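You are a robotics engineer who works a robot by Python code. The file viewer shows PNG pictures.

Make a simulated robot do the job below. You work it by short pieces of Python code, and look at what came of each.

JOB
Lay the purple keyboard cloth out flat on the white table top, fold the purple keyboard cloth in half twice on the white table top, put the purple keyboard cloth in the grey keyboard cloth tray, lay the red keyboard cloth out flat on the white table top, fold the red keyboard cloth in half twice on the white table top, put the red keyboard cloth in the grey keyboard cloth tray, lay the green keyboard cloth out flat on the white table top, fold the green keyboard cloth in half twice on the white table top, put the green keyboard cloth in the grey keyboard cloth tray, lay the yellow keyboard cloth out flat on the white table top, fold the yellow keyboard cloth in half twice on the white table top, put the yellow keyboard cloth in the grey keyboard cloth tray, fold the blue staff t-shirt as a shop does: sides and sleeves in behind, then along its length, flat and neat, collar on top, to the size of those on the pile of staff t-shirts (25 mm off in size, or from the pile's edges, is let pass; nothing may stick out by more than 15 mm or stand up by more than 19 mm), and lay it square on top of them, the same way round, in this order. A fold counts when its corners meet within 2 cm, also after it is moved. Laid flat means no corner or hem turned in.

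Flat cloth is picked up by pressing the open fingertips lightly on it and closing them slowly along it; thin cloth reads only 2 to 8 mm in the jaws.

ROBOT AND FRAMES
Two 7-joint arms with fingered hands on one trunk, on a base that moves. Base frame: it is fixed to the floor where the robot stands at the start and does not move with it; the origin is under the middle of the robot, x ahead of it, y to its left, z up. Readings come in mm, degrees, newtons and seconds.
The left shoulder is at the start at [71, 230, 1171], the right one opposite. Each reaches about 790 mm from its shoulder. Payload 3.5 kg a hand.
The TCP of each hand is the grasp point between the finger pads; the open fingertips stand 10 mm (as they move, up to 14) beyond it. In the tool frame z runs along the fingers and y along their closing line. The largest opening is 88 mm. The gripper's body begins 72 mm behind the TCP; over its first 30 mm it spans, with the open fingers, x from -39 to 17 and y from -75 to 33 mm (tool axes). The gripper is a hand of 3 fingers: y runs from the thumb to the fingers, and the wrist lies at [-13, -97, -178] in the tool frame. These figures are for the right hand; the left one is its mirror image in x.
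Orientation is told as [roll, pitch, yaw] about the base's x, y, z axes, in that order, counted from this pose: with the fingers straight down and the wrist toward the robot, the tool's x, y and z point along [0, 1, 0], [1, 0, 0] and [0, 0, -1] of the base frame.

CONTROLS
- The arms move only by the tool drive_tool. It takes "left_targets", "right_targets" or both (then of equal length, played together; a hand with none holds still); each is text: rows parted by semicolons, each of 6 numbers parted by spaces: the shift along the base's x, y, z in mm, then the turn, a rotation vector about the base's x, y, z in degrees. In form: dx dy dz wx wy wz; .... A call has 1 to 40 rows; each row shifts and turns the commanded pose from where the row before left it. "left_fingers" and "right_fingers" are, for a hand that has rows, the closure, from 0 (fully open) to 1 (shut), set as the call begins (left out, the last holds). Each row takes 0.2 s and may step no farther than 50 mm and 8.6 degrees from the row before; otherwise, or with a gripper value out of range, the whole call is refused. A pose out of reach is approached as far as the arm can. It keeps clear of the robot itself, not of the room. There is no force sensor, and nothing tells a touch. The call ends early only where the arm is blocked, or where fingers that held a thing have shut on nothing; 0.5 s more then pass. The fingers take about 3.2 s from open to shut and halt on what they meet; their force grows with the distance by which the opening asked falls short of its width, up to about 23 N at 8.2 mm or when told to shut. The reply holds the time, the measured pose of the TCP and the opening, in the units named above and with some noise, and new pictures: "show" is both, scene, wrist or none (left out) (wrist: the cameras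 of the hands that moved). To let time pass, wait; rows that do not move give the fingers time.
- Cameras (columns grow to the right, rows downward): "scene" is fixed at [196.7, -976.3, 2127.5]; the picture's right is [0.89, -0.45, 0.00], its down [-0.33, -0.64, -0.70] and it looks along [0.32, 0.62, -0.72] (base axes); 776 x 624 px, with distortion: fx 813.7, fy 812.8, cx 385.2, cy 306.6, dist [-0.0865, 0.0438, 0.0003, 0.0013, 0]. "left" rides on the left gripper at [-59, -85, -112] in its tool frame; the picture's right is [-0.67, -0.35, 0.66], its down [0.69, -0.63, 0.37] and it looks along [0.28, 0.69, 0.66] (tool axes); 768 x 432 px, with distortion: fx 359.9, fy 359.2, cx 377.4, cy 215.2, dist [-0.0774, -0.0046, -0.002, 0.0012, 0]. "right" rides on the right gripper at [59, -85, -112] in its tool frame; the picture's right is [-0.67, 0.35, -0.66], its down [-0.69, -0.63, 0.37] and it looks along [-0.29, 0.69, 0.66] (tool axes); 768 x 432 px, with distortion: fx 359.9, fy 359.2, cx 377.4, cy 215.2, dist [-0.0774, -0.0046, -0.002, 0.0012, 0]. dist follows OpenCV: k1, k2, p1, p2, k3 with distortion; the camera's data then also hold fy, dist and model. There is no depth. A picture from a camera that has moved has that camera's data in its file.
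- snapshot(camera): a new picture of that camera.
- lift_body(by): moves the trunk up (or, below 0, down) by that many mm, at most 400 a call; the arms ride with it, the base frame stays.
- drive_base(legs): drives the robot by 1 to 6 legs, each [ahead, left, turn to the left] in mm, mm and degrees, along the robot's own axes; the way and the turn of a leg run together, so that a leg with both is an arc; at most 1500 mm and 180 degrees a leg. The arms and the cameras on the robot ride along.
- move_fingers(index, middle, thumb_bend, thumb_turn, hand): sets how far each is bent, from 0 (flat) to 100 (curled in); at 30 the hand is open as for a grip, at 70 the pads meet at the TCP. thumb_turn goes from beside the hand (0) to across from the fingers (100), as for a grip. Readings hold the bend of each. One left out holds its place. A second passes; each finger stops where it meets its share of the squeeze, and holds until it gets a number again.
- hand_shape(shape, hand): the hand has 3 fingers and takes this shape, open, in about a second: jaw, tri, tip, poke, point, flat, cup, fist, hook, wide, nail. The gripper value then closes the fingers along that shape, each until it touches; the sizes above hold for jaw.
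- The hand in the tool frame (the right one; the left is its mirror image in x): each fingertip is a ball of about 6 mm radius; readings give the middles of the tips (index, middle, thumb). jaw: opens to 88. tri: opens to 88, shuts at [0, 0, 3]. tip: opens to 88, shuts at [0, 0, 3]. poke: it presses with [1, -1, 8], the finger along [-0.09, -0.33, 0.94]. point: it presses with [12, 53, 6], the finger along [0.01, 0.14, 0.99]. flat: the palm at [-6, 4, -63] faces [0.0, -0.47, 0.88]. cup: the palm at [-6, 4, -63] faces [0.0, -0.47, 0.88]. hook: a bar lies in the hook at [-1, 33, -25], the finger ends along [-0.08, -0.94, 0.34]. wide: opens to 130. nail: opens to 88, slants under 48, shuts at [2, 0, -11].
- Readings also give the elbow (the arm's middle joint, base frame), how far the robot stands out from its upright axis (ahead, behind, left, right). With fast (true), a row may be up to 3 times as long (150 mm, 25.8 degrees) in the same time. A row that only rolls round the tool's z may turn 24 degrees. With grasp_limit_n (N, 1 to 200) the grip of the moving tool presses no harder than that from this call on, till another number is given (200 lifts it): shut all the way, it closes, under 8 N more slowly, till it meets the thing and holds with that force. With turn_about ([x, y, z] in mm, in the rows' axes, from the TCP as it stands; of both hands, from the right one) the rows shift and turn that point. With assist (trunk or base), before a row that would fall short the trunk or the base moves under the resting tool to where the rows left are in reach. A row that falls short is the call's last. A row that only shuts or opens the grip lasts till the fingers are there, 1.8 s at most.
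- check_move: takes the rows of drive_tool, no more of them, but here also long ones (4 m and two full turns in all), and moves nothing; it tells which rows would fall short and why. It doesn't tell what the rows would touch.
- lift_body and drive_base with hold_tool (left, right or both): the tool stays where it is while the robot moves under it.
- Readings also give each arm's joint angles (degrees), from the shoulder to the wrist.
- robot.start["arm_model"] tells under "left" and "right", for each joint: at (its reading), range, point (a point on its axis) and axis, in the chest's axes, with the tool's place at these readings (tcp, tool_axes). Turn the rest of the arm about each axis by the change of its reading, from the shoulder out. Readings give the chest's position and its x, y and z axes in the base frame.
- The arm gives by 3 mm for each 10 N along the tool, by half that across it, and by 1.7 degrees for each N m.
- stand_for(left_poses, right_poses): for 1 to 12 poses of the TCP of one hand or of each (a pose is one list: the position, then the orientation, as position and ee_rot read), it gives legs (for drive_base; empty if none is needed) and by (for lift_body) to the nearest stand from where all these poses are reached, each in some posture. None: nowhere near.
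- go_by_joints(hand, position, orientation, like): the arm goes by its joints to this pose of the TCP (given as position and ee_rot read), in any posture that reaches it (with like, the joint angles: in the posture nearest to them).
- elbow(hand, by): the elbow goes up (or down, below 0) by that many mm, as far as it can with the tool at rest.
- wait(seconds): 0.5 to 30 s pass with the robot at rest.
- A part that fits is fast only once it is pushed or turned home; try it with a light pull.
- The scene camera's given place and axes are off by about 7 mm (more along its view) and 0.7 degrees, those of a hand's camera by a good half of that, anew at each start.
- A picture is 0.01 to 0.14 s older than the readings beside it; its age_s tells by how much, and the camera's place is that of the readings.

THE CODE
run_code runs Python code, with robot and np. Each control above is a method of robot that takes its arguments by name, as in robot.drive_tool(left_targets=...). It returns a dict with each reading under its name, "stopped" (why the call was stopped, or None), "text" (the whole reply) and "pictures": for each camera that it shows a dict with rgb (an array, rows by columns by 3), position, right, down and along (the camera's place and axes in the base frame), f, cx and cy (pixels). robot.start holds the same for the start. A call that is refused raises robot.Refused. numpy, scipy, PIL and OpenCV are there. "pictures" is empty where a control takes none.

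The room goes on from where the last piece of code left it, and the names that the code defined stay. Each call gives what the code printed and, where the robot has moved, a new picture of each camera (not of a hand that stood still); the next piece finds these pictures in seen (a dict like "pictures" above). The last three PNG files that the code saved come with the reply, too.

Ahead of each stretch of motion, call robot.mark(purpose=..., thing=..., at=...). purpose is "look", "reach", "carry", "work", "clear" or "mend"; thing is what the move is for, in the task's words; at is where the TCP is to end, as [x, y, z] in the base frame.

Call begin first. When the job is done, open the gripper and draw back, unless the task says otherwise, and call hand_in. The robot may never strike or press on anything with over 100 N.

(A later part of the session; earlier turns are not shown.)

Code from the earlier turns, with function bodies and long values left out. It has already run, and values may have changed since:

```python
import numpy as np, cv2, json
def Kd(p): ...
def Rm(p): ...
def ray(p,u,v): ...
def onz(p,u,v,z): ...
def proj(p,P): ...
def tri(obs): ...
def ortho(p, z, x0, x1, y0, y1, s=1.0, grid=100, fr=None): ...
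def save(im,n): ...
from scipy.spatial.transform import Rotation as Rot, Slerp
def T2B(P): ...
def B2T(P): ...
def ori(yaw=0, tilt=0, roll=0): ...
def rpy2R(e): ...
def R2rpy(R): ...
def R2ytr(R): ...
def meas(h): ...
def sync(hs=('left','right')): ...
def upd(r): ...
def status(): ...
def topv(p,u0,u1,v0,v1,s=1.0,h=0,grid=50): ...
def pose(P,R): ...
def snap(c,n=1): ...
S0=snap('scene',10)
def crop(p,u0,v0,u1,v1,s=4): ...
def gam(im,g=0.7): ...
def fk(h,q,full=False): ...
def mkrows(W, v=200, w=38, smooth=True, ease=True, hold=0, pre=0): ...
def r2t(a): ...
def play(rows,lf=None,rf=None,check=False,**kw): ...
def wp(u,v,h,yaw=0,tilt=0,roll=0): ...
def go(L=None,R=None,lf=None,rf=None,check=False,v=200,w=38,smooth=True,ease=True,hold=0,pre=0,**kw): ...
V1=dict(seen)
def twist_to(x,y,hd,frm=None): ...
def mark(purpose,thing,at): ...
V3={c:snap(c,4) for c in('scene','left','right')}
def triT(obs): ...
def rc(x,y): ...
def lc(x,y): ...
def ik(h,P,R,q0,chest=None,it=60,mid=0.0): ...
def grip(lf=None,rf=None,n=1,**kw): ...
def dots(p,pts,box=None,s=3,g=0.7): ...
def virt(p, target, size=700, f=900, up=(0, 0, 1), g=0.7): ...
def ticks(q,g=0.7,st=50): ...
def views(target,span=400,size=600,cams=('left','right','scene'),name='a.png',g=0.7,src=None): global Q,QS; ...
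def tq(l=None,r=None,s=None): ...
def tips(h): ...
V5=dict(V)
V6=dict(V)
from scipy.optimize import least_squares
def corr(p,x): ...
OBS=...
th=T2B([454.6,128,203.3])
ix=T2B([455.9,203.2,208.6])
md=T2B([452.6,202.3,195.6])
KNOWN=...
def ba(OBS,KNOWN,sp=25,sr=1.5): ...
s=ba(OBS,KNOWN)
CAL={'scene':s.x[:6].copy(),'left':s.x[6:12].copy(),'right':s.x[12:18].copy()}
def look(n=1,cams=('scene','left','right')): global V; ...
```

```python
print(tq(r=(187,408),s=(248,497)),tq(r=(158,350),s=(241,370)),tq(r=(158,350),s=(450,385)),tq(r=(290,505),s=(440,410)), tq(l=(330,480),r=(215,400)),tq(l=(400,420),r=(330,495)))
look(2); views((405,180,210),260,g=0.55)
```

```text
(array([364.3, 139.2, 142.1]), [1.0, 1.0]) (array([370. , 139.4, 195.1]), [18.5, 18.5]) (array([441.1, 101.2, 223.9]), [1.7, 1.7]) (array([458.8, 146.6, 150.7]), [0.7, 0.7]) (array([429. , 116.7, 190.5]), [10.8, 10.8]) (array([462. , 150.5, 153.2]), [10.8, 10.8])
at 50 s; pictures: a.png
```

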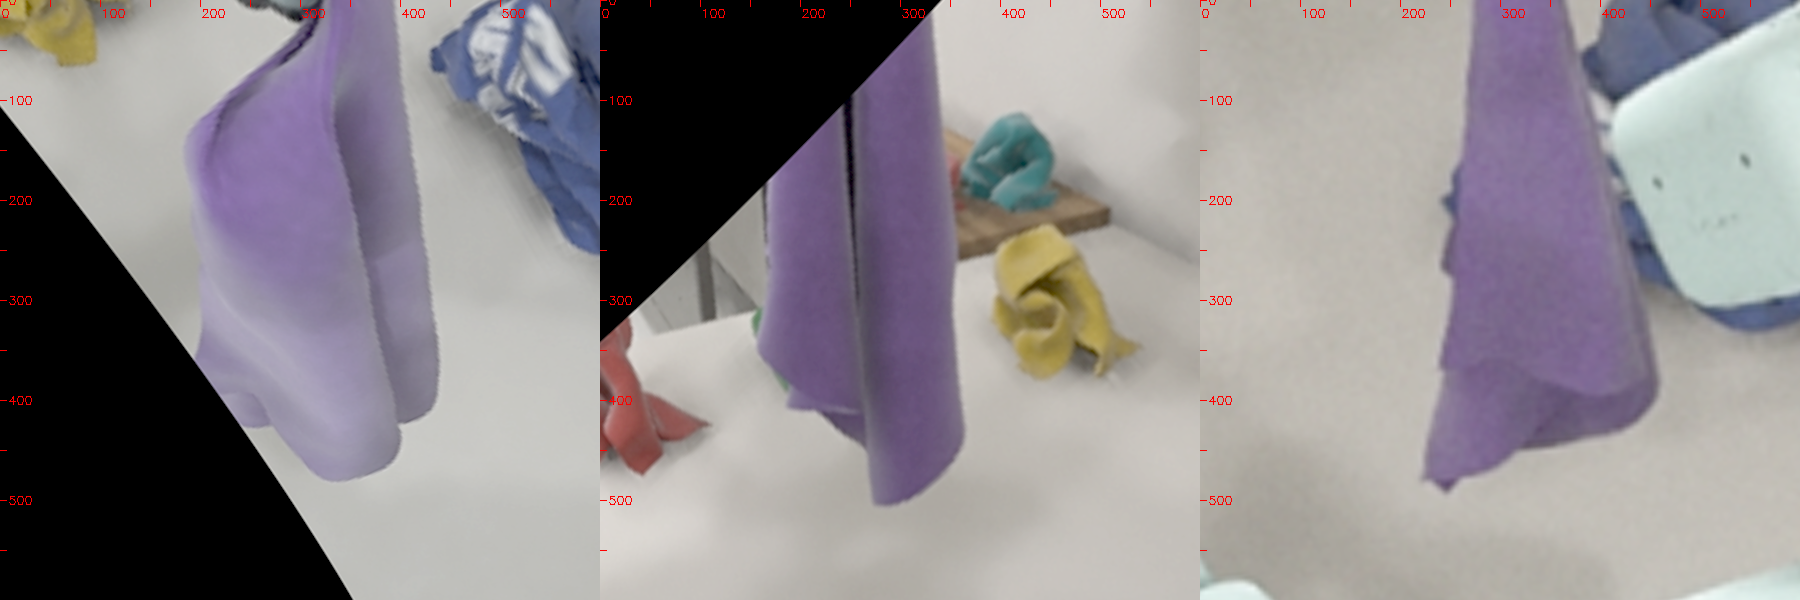

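```python
Lp=[wp(390,260,380,-60,0,-5),wp(380,330,320,-90,0,0)]
Rp=[wp(660,140,290,45,10),wp(650,160,270,40,5)]
go(L=Lp,R=Rp,check=True)
mark('work','purple keyboard cloth',(410,90,30))
go(L=Lp,R=Rp,v=150,w=35); status()
look(1); views((380,320,130),400,g=0.55)
```

```text
every row is in reach
left T [381.7 331.7 318.7] ytr [-90.   -0.2  -0.1] open 0.0 err [ 1.7  1.7 -1.3] elbow [200.6 120.6 334. ] q [  85.   17.   -6.   58.  120. -140.    7.]
right T [652.3 161.5 268.5] ytr [39.9  5.   0.3] open 62.3 err [ 2.3  1.5 -1.5] elbow [938.5 -57.3 293. ] q [ 36.  70.  -1. 134. 111. -97.  49.]
t 52.8 base [ 433.5 -249. ] 0.7 chest [ 434.7 -233.7  365.9] bow 8.4 [-223.0, 232.0] stopped None
at 53 s; pictures: scene, right, left, a.png
```

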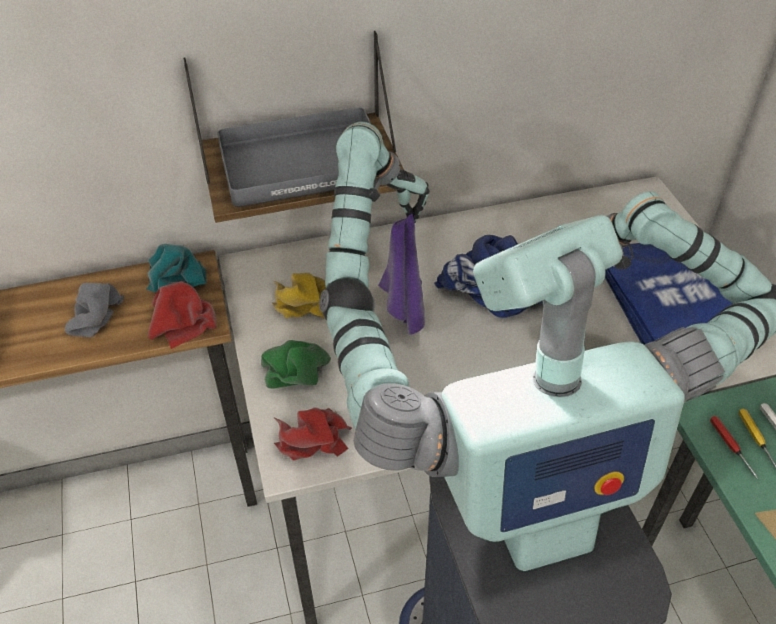

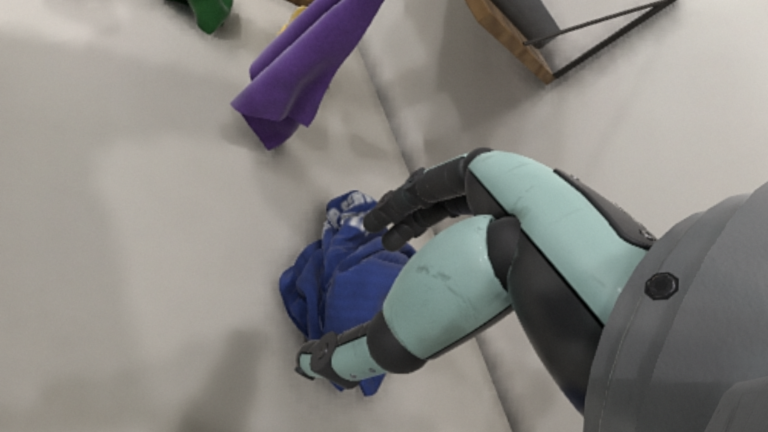

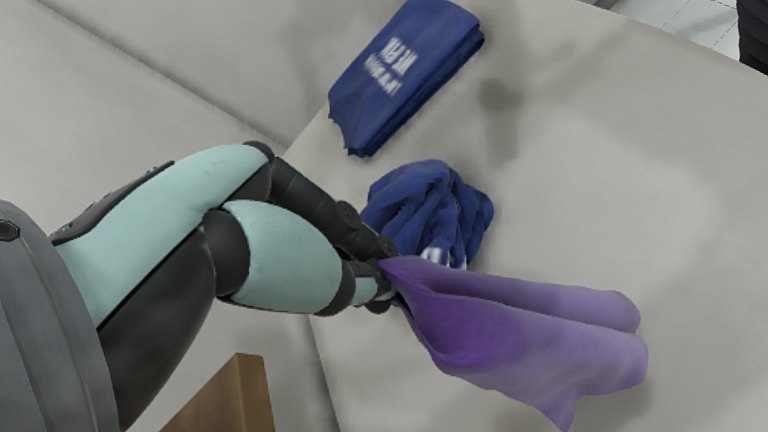

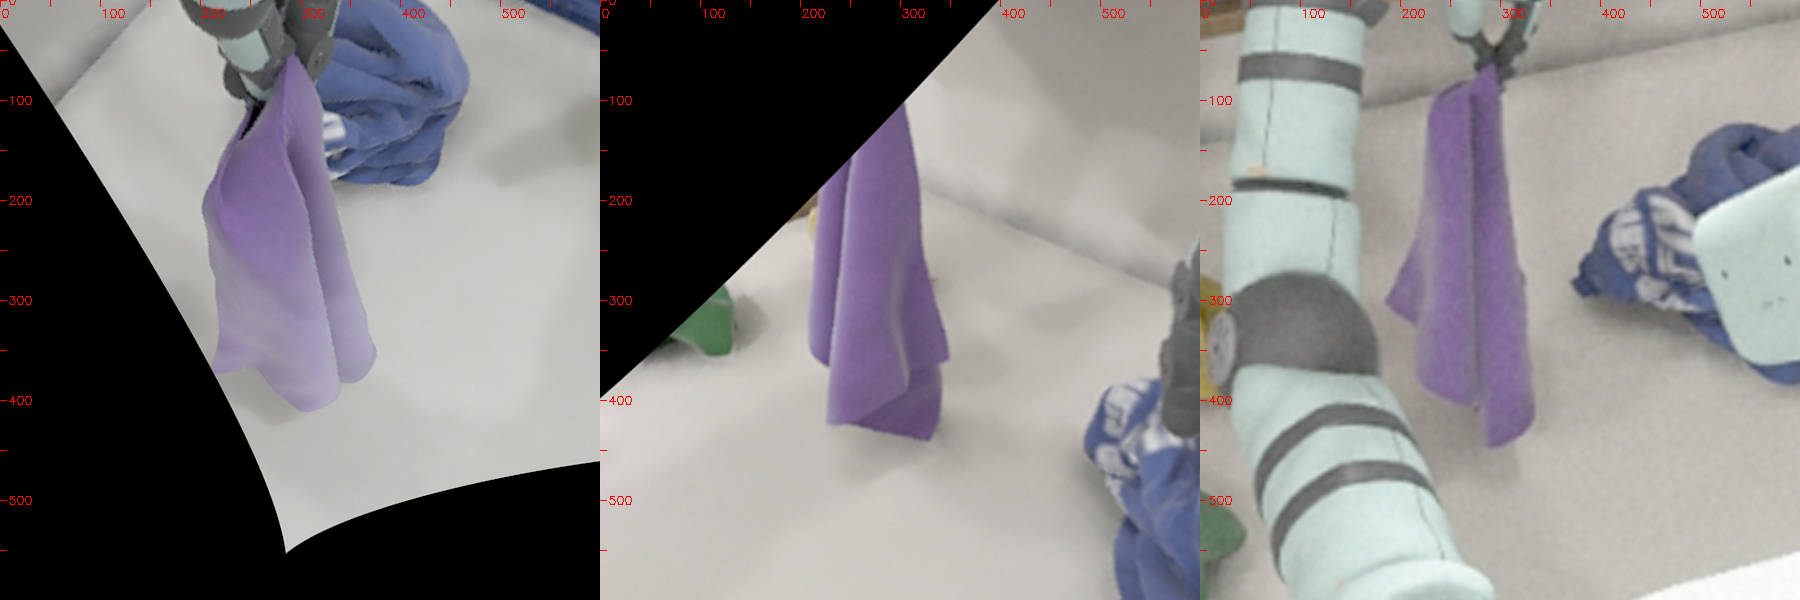

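```python
r=go(L=[wp(382,310,270,-90),wp(390,200,130,-85),wp(395,130,70,-80)],check=True); print({k:v for k,v in r.items() if k!='text'})
go(L=[wp(382,305,265,-90),wp(390,200,130,-85),wp(395,130,70,-80)],v=150); status()
look(1); views((390,250,20),400,g=0.55)
```

```text
every row is in reach
{'stopped': None, 'every row is in reach': '', 'left fingertips at the last pose, as now bent (base frame)': [[773.0, -114.0, 846.0], [771.0, -98.0, 846.0], [773.0, -106.0, 847.0]], 'pictures': {}}
left T [396.8 131.1  69.6] ytr [-80.   -0.1   0.1] open 0.0 err [ 1.8  1.1 -0.4] elbow [152.6 -65.2  90. ] q [  28.   12.  -21.  118.   88. -122.   12.]
right T [652.4 161.7 268.4] ytr [39.9  5.   0.4] open 62.3 err [ 2.4  1.7 -1.6] elbow [938.5 -57.3 292. ] q [ 37.  70.  -1. 134. 111. -97.  49.]
t 58.8 base [ 433.5 -249. ] 0.7 chest [ 434.7 -234.7  365.5] bow 8.3 [-223.0, 232.0] stopped None
at 59 s; pictures: scene, left, a.png
```

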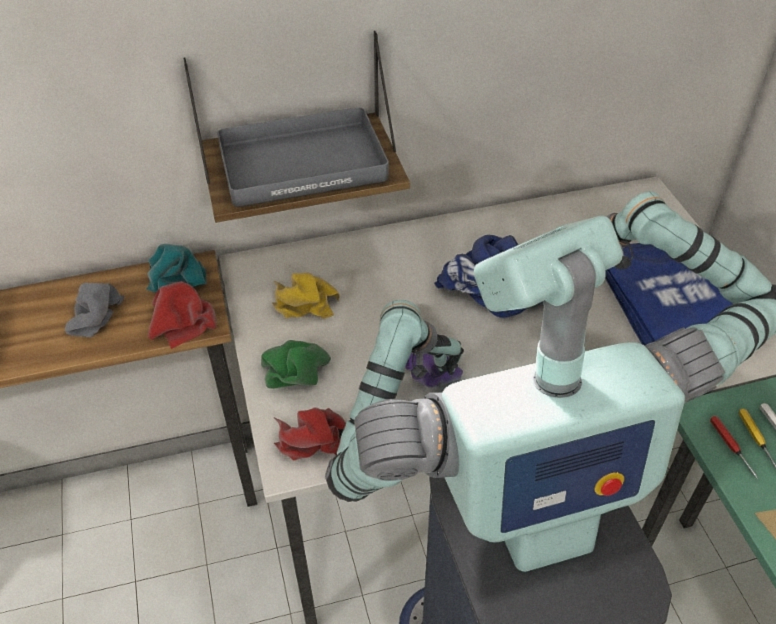

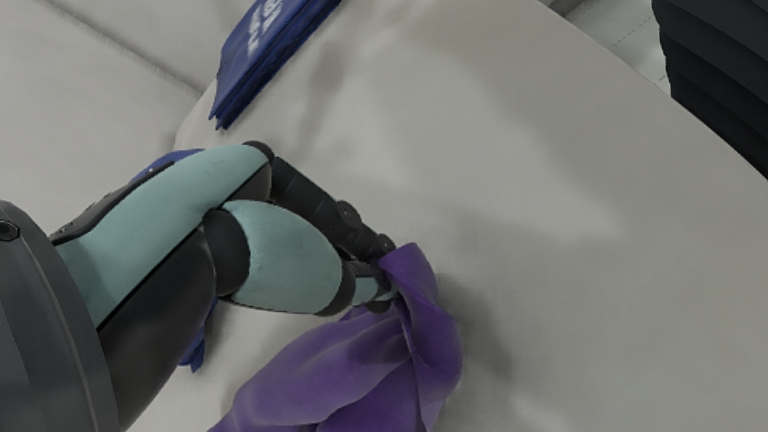

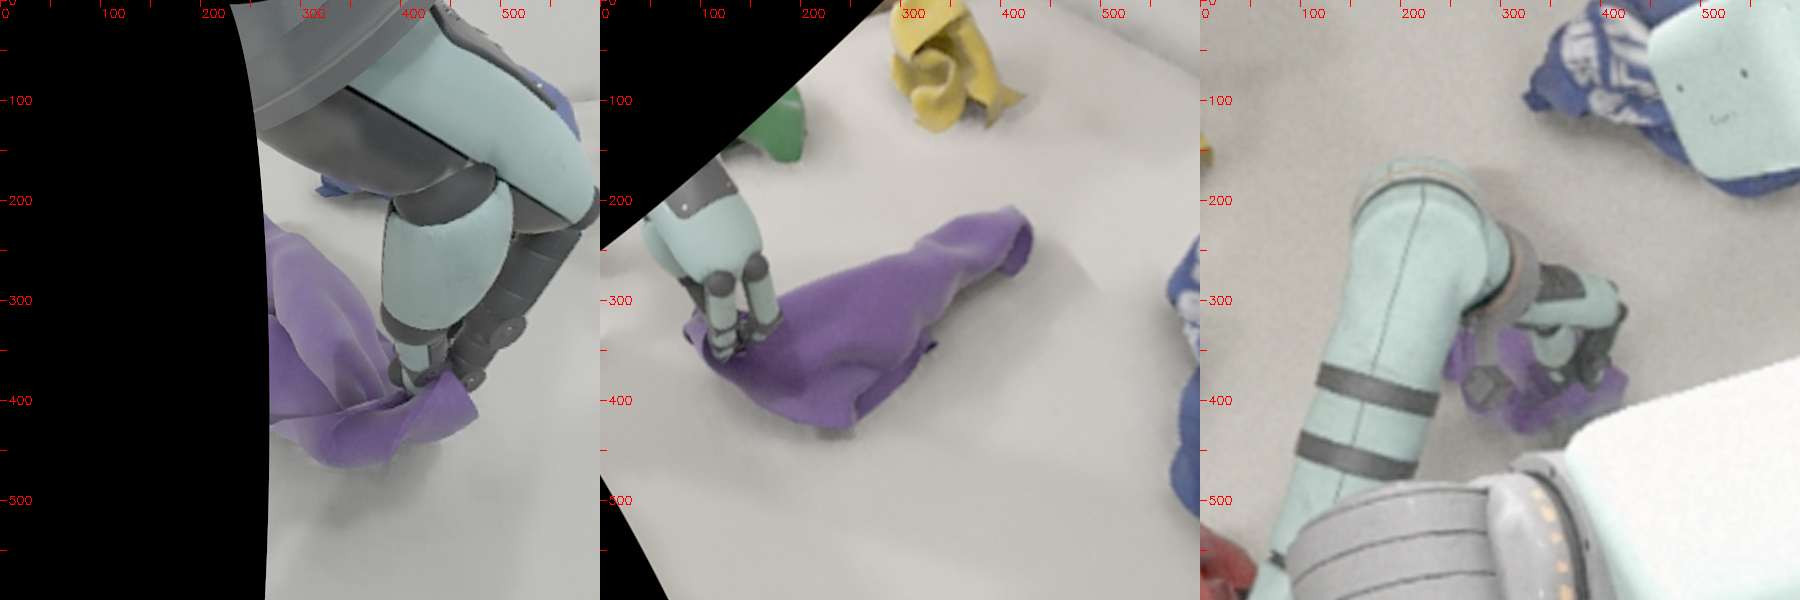

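```python
look(4); views((410,220,15),260,size=800,cams=('right','left'),g=0.55)
print(B2T(onz(Q['right'],400,400,780)))
save(gam(topv(V['right'],250,600,50,450,2.0),0.6),'b.png')
```

```text
[399.2 227.    0. ]
at 59 s; pictures: a.png, b.png
```

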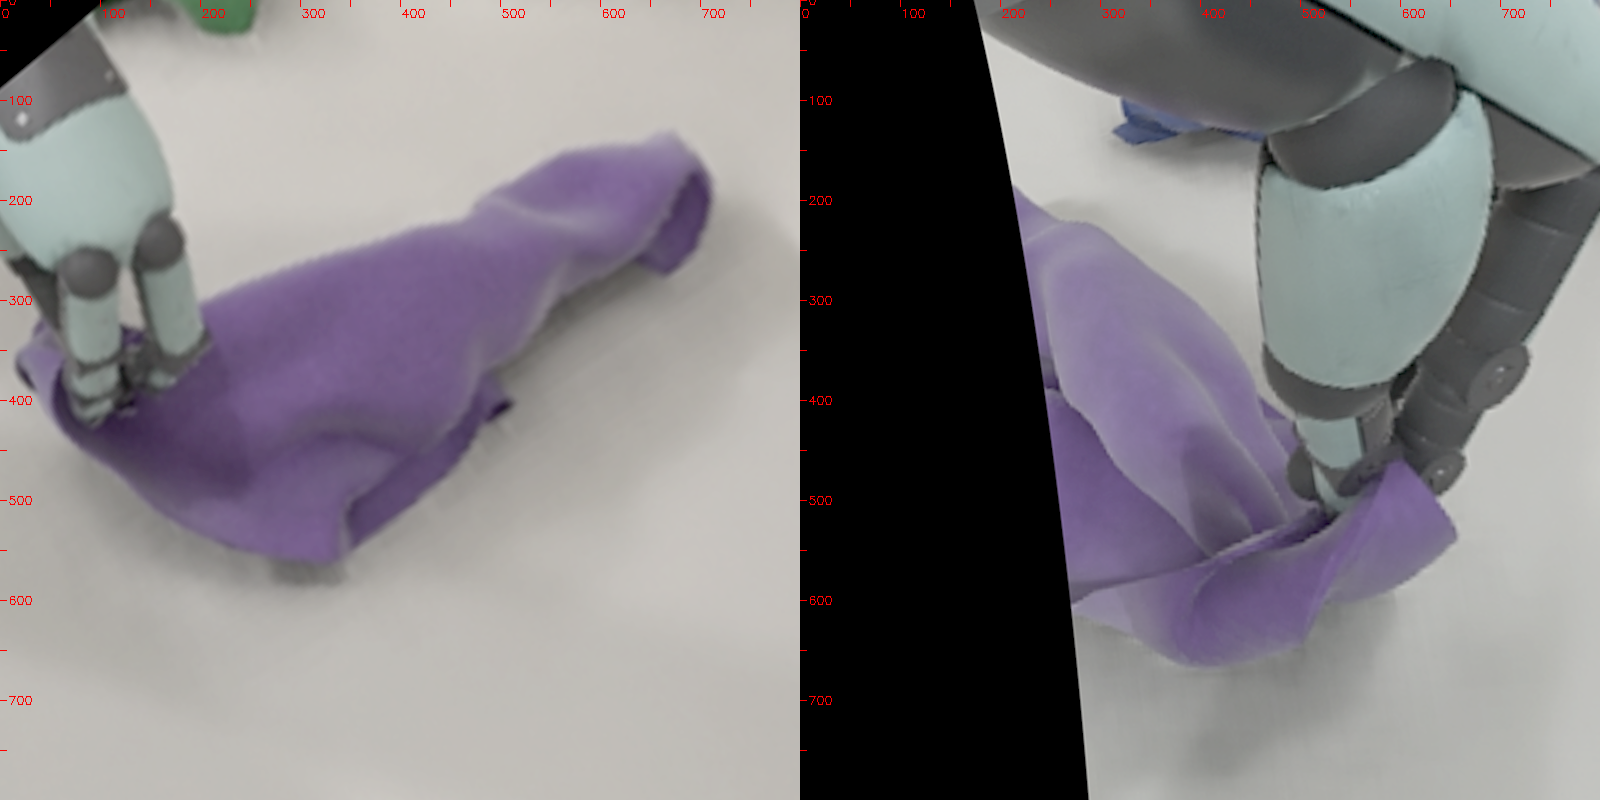

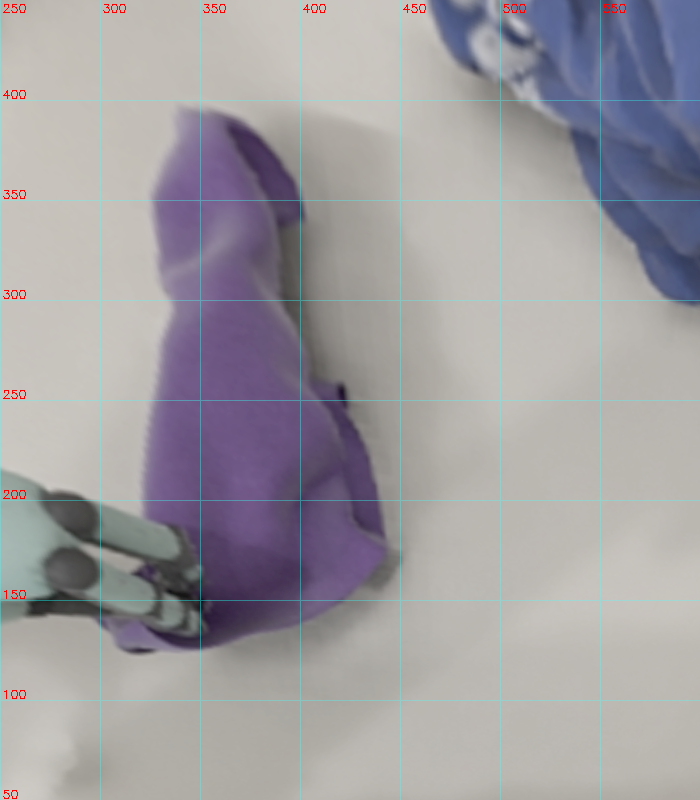

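```python
HIST=[]
def look(n=1,cams=('scene','left','right')):
    global V
    V={c:corr(snap(c,n),CAL[c]) for c in cams}; HIST.append(V); return V
Lp=[wp(400,160,220,-90),wp(410,190,400,-130,0,0)]
Rp=[wp(650,180,260,40,5,10),wp(620,230,230,35,0,45)]
go(L=Lp,R=Rp,check=True)
mark('mend','purple keyboard cloth',(410,190,400))
go(L=Lp,R=Rp,v=160,hold=4); status()
look(1); views((410,190,200),300,g=0.55)
```

```text
every row is in reach
left T [412.  191.6 399.5] ytr [-129.7   -0.1   -0.1] open 0.0 err [ 2.   1.6 -0.5] elbow [192.4  17.7 618. ] q [ 148.   37. -133.   75.  -20.   99.   48.]
right T [622.2 231.9 228.5] ytr [35.2 -0.2 45.1] open 62.3 err [ 2.2  1.9 -1.5] elbow [887.  -15.9 231. ] q [ 41.  54. -10.  99. 131. -93.  42.]
t 64.0 base [ 433.5 -249. ] 0.7 chest [ 434.7 -233.5  365.3] bow 8.4 [-223.0, 232.0] stopped None
at 65 s; pictures: scene, right, left, a.png
```

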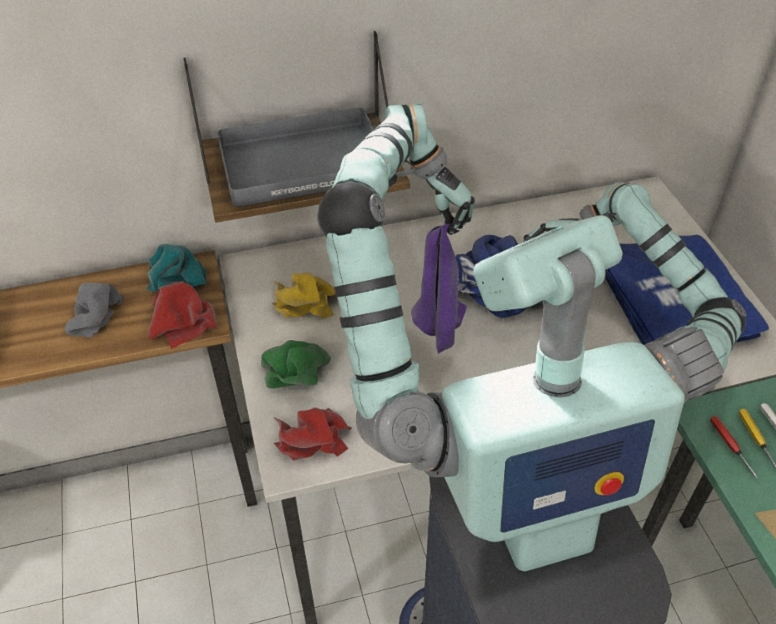

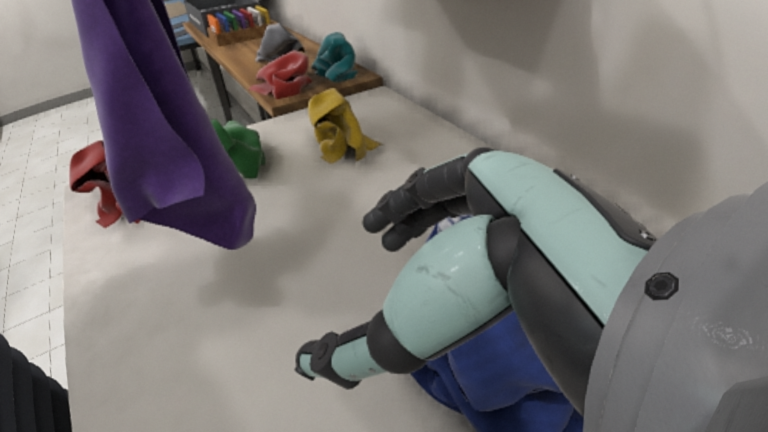

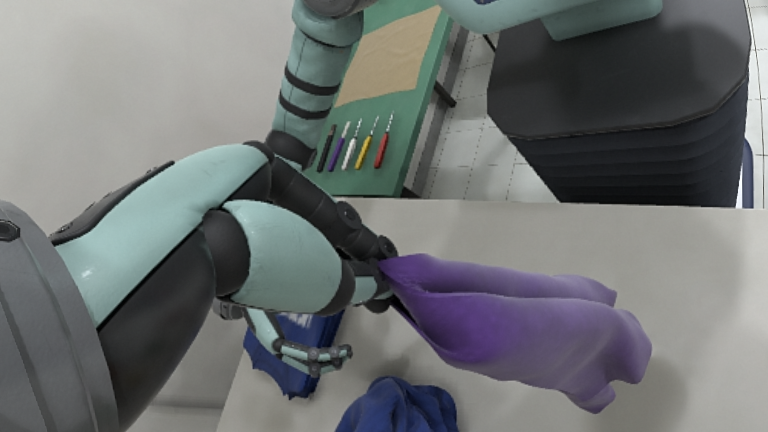

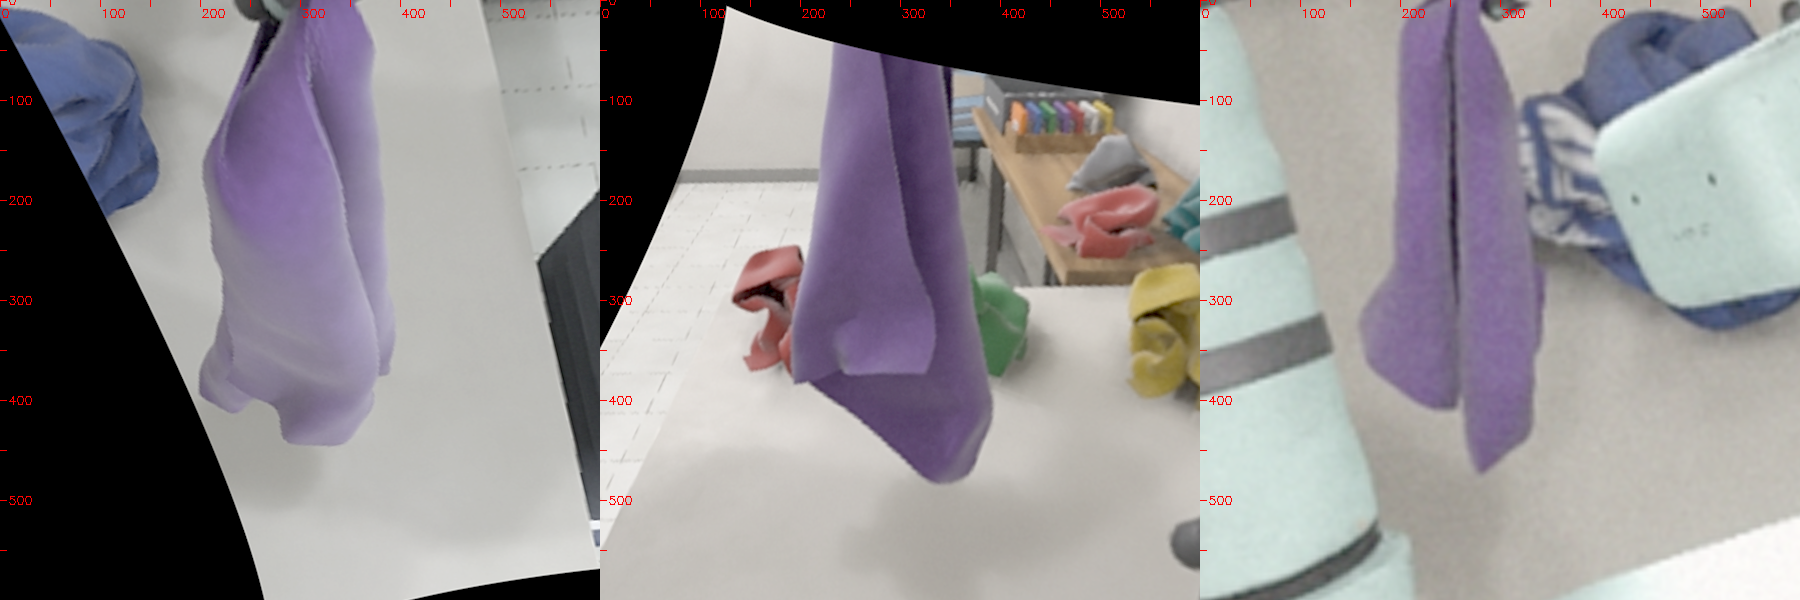

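```python
print(tq(r=(328,373),s=(338,350)),tq(r=(194,382),s=(280,472)),tq(r=(340,482),l=(215,405)))
Lp=[wp(405,165,390,-165,0,0)]
Rp=[wp(540,215,190,35,0,75)]
go(L=Lp,R=Rp,check=True)
mark('reach','second corner of the purple keyboard cloth',(440,170,185))
go(L=Lp,R=Rp,v=120,w=25,hold=4,rf=0.5); status()
look(2); views((425,170,190),240,g=0.55)
```

```text
(array([427.7, 196.6, 160.9]), [9.4, 9.4]) (array([381.1, 133.2, 136.1]), [5.4, 5.4]) (array([385.4, 233.2,  59.6]), [17.5, 17.5])
every row is in reach
left T [407.5 167.  389.8] ytr [-165.2    0.2   -0.2] open 0.0 err [ 2.5  2.  -0.2] elbow [204.   45.7 591. ] q [ 140.   34. -118.   70.  -48.  125.   16.]
right T [542.5 216.2 189.1] ytr [35.1 -0.1 75.1] open 43.5 err [ 2.5  1.2 -0.9] elbow [826.5 -29.6 154. ] q [ 33.  36. -11.  93. 136. -84.  40.]
t 69.8 base [ 433.5 -249. ] 0.7 chest [ 434.6 -233.9  365.9] bow 8.4 [-223.0, 232.0] stopped None
at 71 s; pictures: scene, right, left, a.png
```

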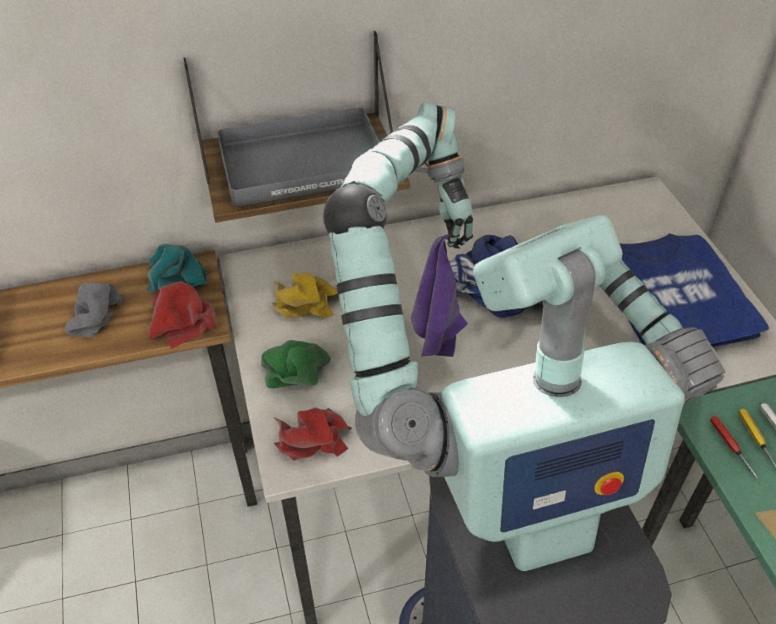

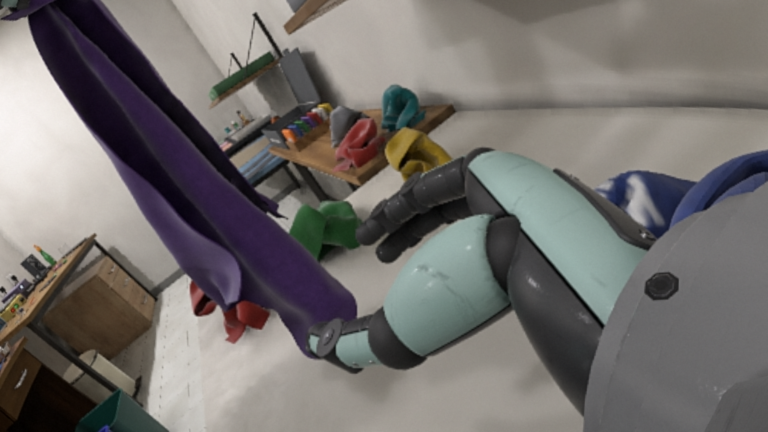

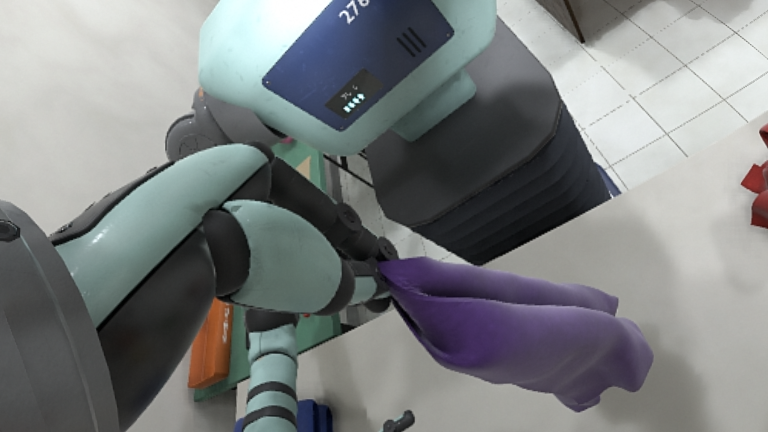

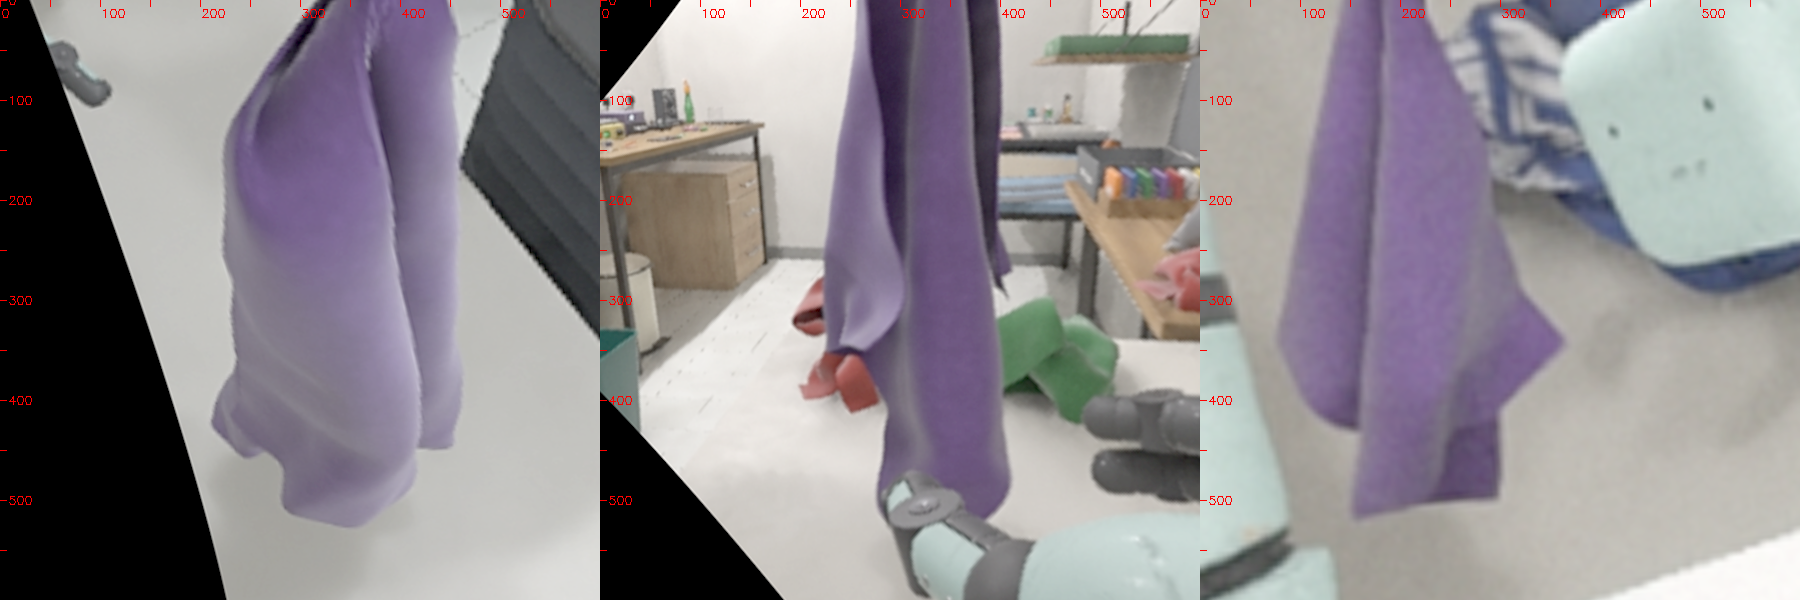

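```python
def epi(src,pt,dst,ds=None):
    o,r=ray(Q[src],*pt); return o,r
for r_ in [(270,345),(280,335),(300,300),(245,348)]: print(r_,tq(r=r_,s=(364,342)))
print(tq(r=(227,355),s=(155,520)), tq(r=(345,525),s=(300,498)), tq(r=(302,295),s=(320,285)))
look(2); views((440,150,180),140,g=0.55,cams=('right','scene'),size=800)
```

```text
(270, 345) (array([444.4, 157.1, 175.2]), [4.5, 4.5])
(280, 335) (array([443.4, 158.7, 177.3]), [7.2, 7.2])
(300, 300) (array([440. , 160.2, 186. ]), [14.2, 14.2])
(245, 348) (array([444.7, 151. , 176.4]), [0.3, 0.3])
(array([347.6, 124.5, 132.6]), [5.3, 5.3]) (array([420.9, 180.9,  71. ]), [11.8, 11.8]) (array([433.8, 171.3, 194.7]), [0.7, 0.7])
at 71 s; pictures: a.png
```

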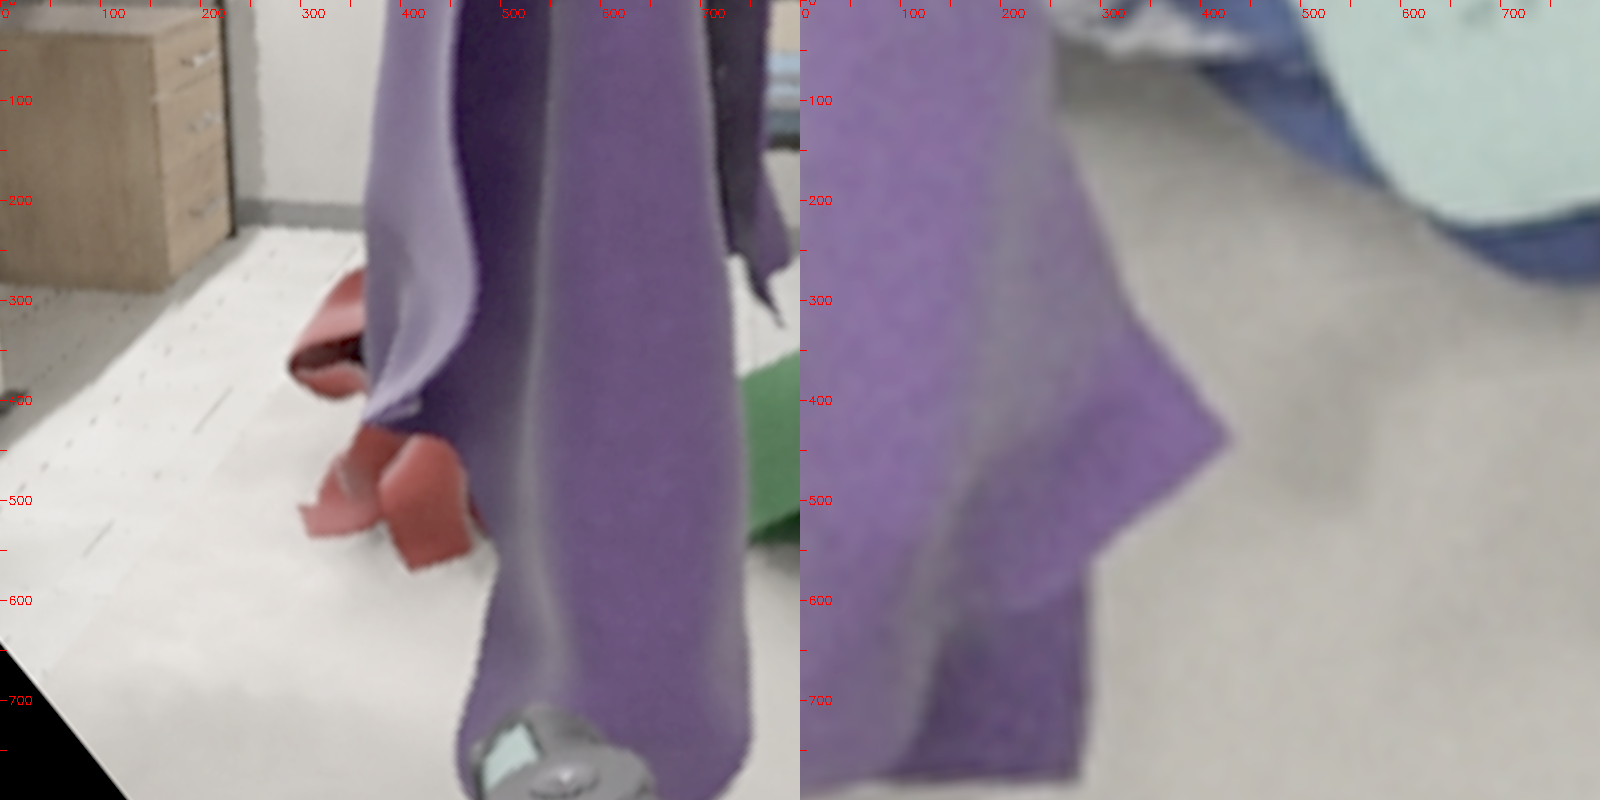

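```python
sync(['right'])
go(R=[wp(485,165,190,12,0,75),wp(435,156,182,10,0,75)],v=110); 
look(1); views((440,155,180),140,g=0.55,cams=('right','scene'),size=700)
grip(rf=1); status()
look(1); views((440,155,180),140,g=0.55,cams=('right','scene'),size=700,name='b.png')
```

```text
left T [406.9 166.6 389.5] ytr [-165.2    0.2   -0.2] open 0.0 err [ 1.9  1.6 -0.5] elbow [204.   45.7 590. ] q [ 140.   34. -118.   70.  -48.  125.   16.]
right T [434.7 155.5 182.4] ytr [10.1 -0.1 75. ] open 0.0 err [-0.3 -0.5  0.4] elbow [ 776.3 -116.7   87. ] q [ 16.  23. -19. 126.  74. -57.  71.]
t 76.8 base [ 433.5 -249. ] 0.7 chest [ 434.1 -234.4  365.8] bow 8.3 [-223.0, 232.0] stopped None
at 77 s; pictures: scene, right, a.png, b.png
```

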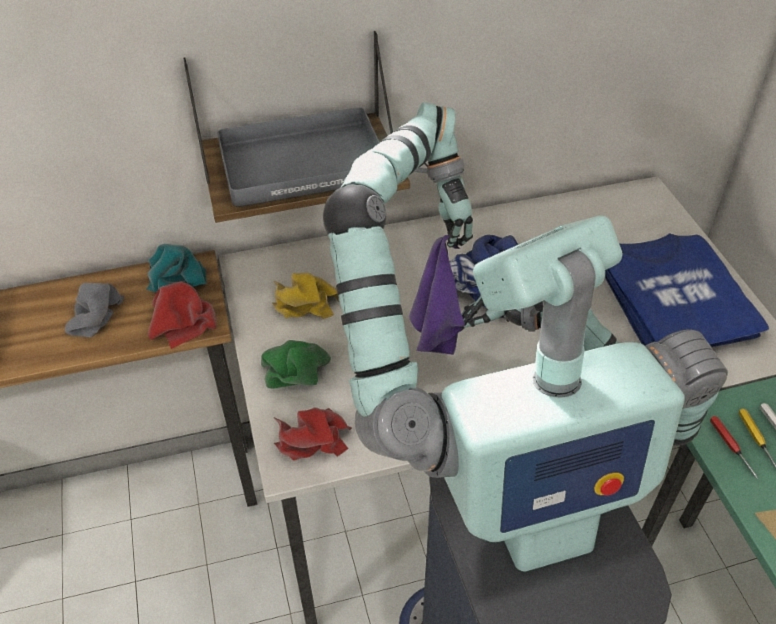

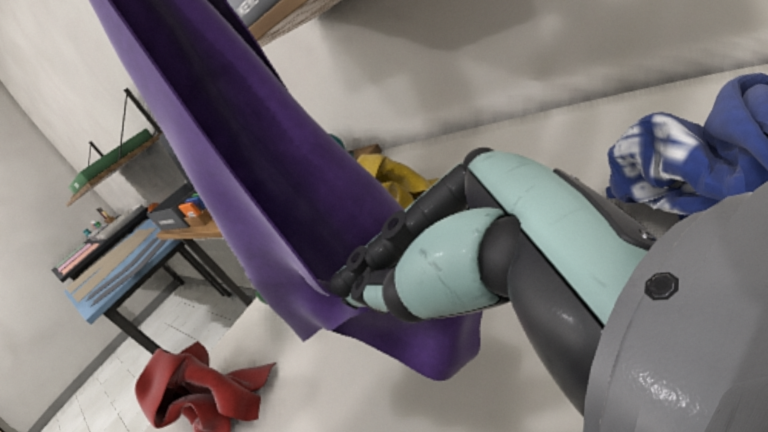

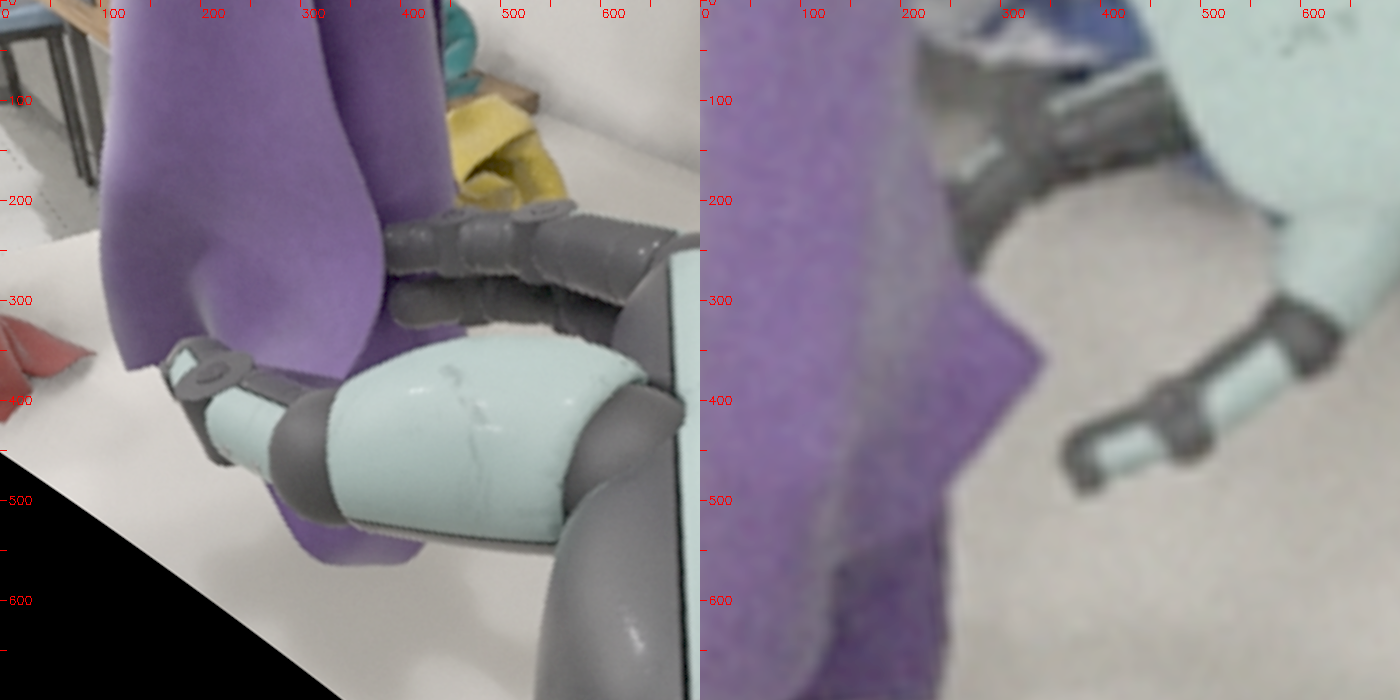

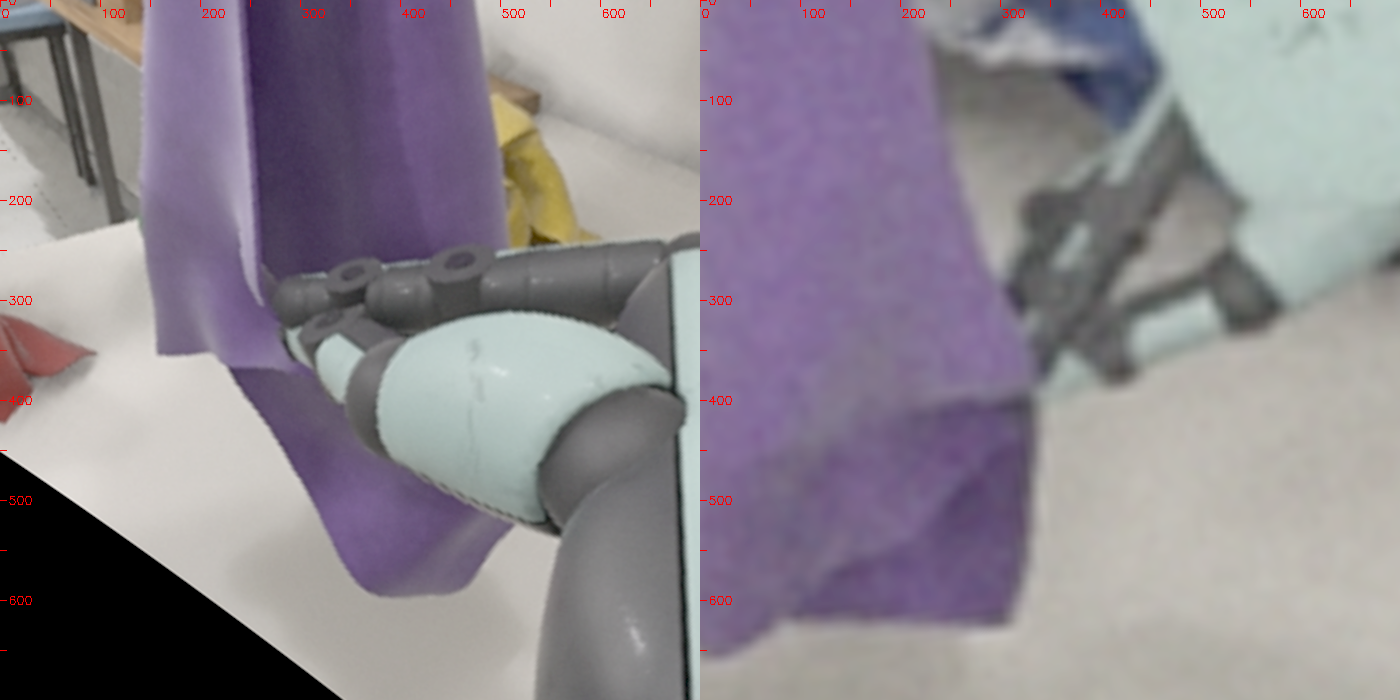

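```python
Lp=[wp(375,170,375,-115),wp(340,185,345,-60),wp(330,200,330,-15)]
Rp=[wp(485,165,215,10,0,60),wp(528,185,285,12,0,40),wp(535,200,330,15,0,20)]
go(L=Lp,R=Rp,check=True)
mark('work','purple keyboard cloth',(535,200,330))
go(L=Lp,R=Rp,v=150,w=40,hold=2); status()
look(1); views((432,200,210),420,g=0.55)
```

```text
left hand would fall short: row 20, 21 (row 20: joint 5, 7 at its end (1 is at the shoulder); short by 3.0 mm and 7.0 degrees; another posture of the arm reaches the last pose; with assist the robot looks for a place from which the rows are in reach)
left T [331.6 197.4 333.4] ytr [-28.8  -0.1  -0.1] open 0.0 err [ 1.6 -2.6  3.4] elbow [ 57.9  84.6 326. ] q [  75.   44.  -24.  122. -163.  135.  174.]
right T [534.7 198.6 326.3] ytr [14.9  0.1 21.5] open 0.0 err [-0.3 -1.4 -3.7] elbow [869.2  49.8 340. ] q [  69.   60.  -26.  126.  109. -103.   98.]
t 83.9 base [ 433.5 -249. ] 0.7 chest [ 433.5 -233.9  365.7] bow 8.4 [-223.0, 232.0] stopped None
at 84 s; pictures: scene, right, left, a.png
```

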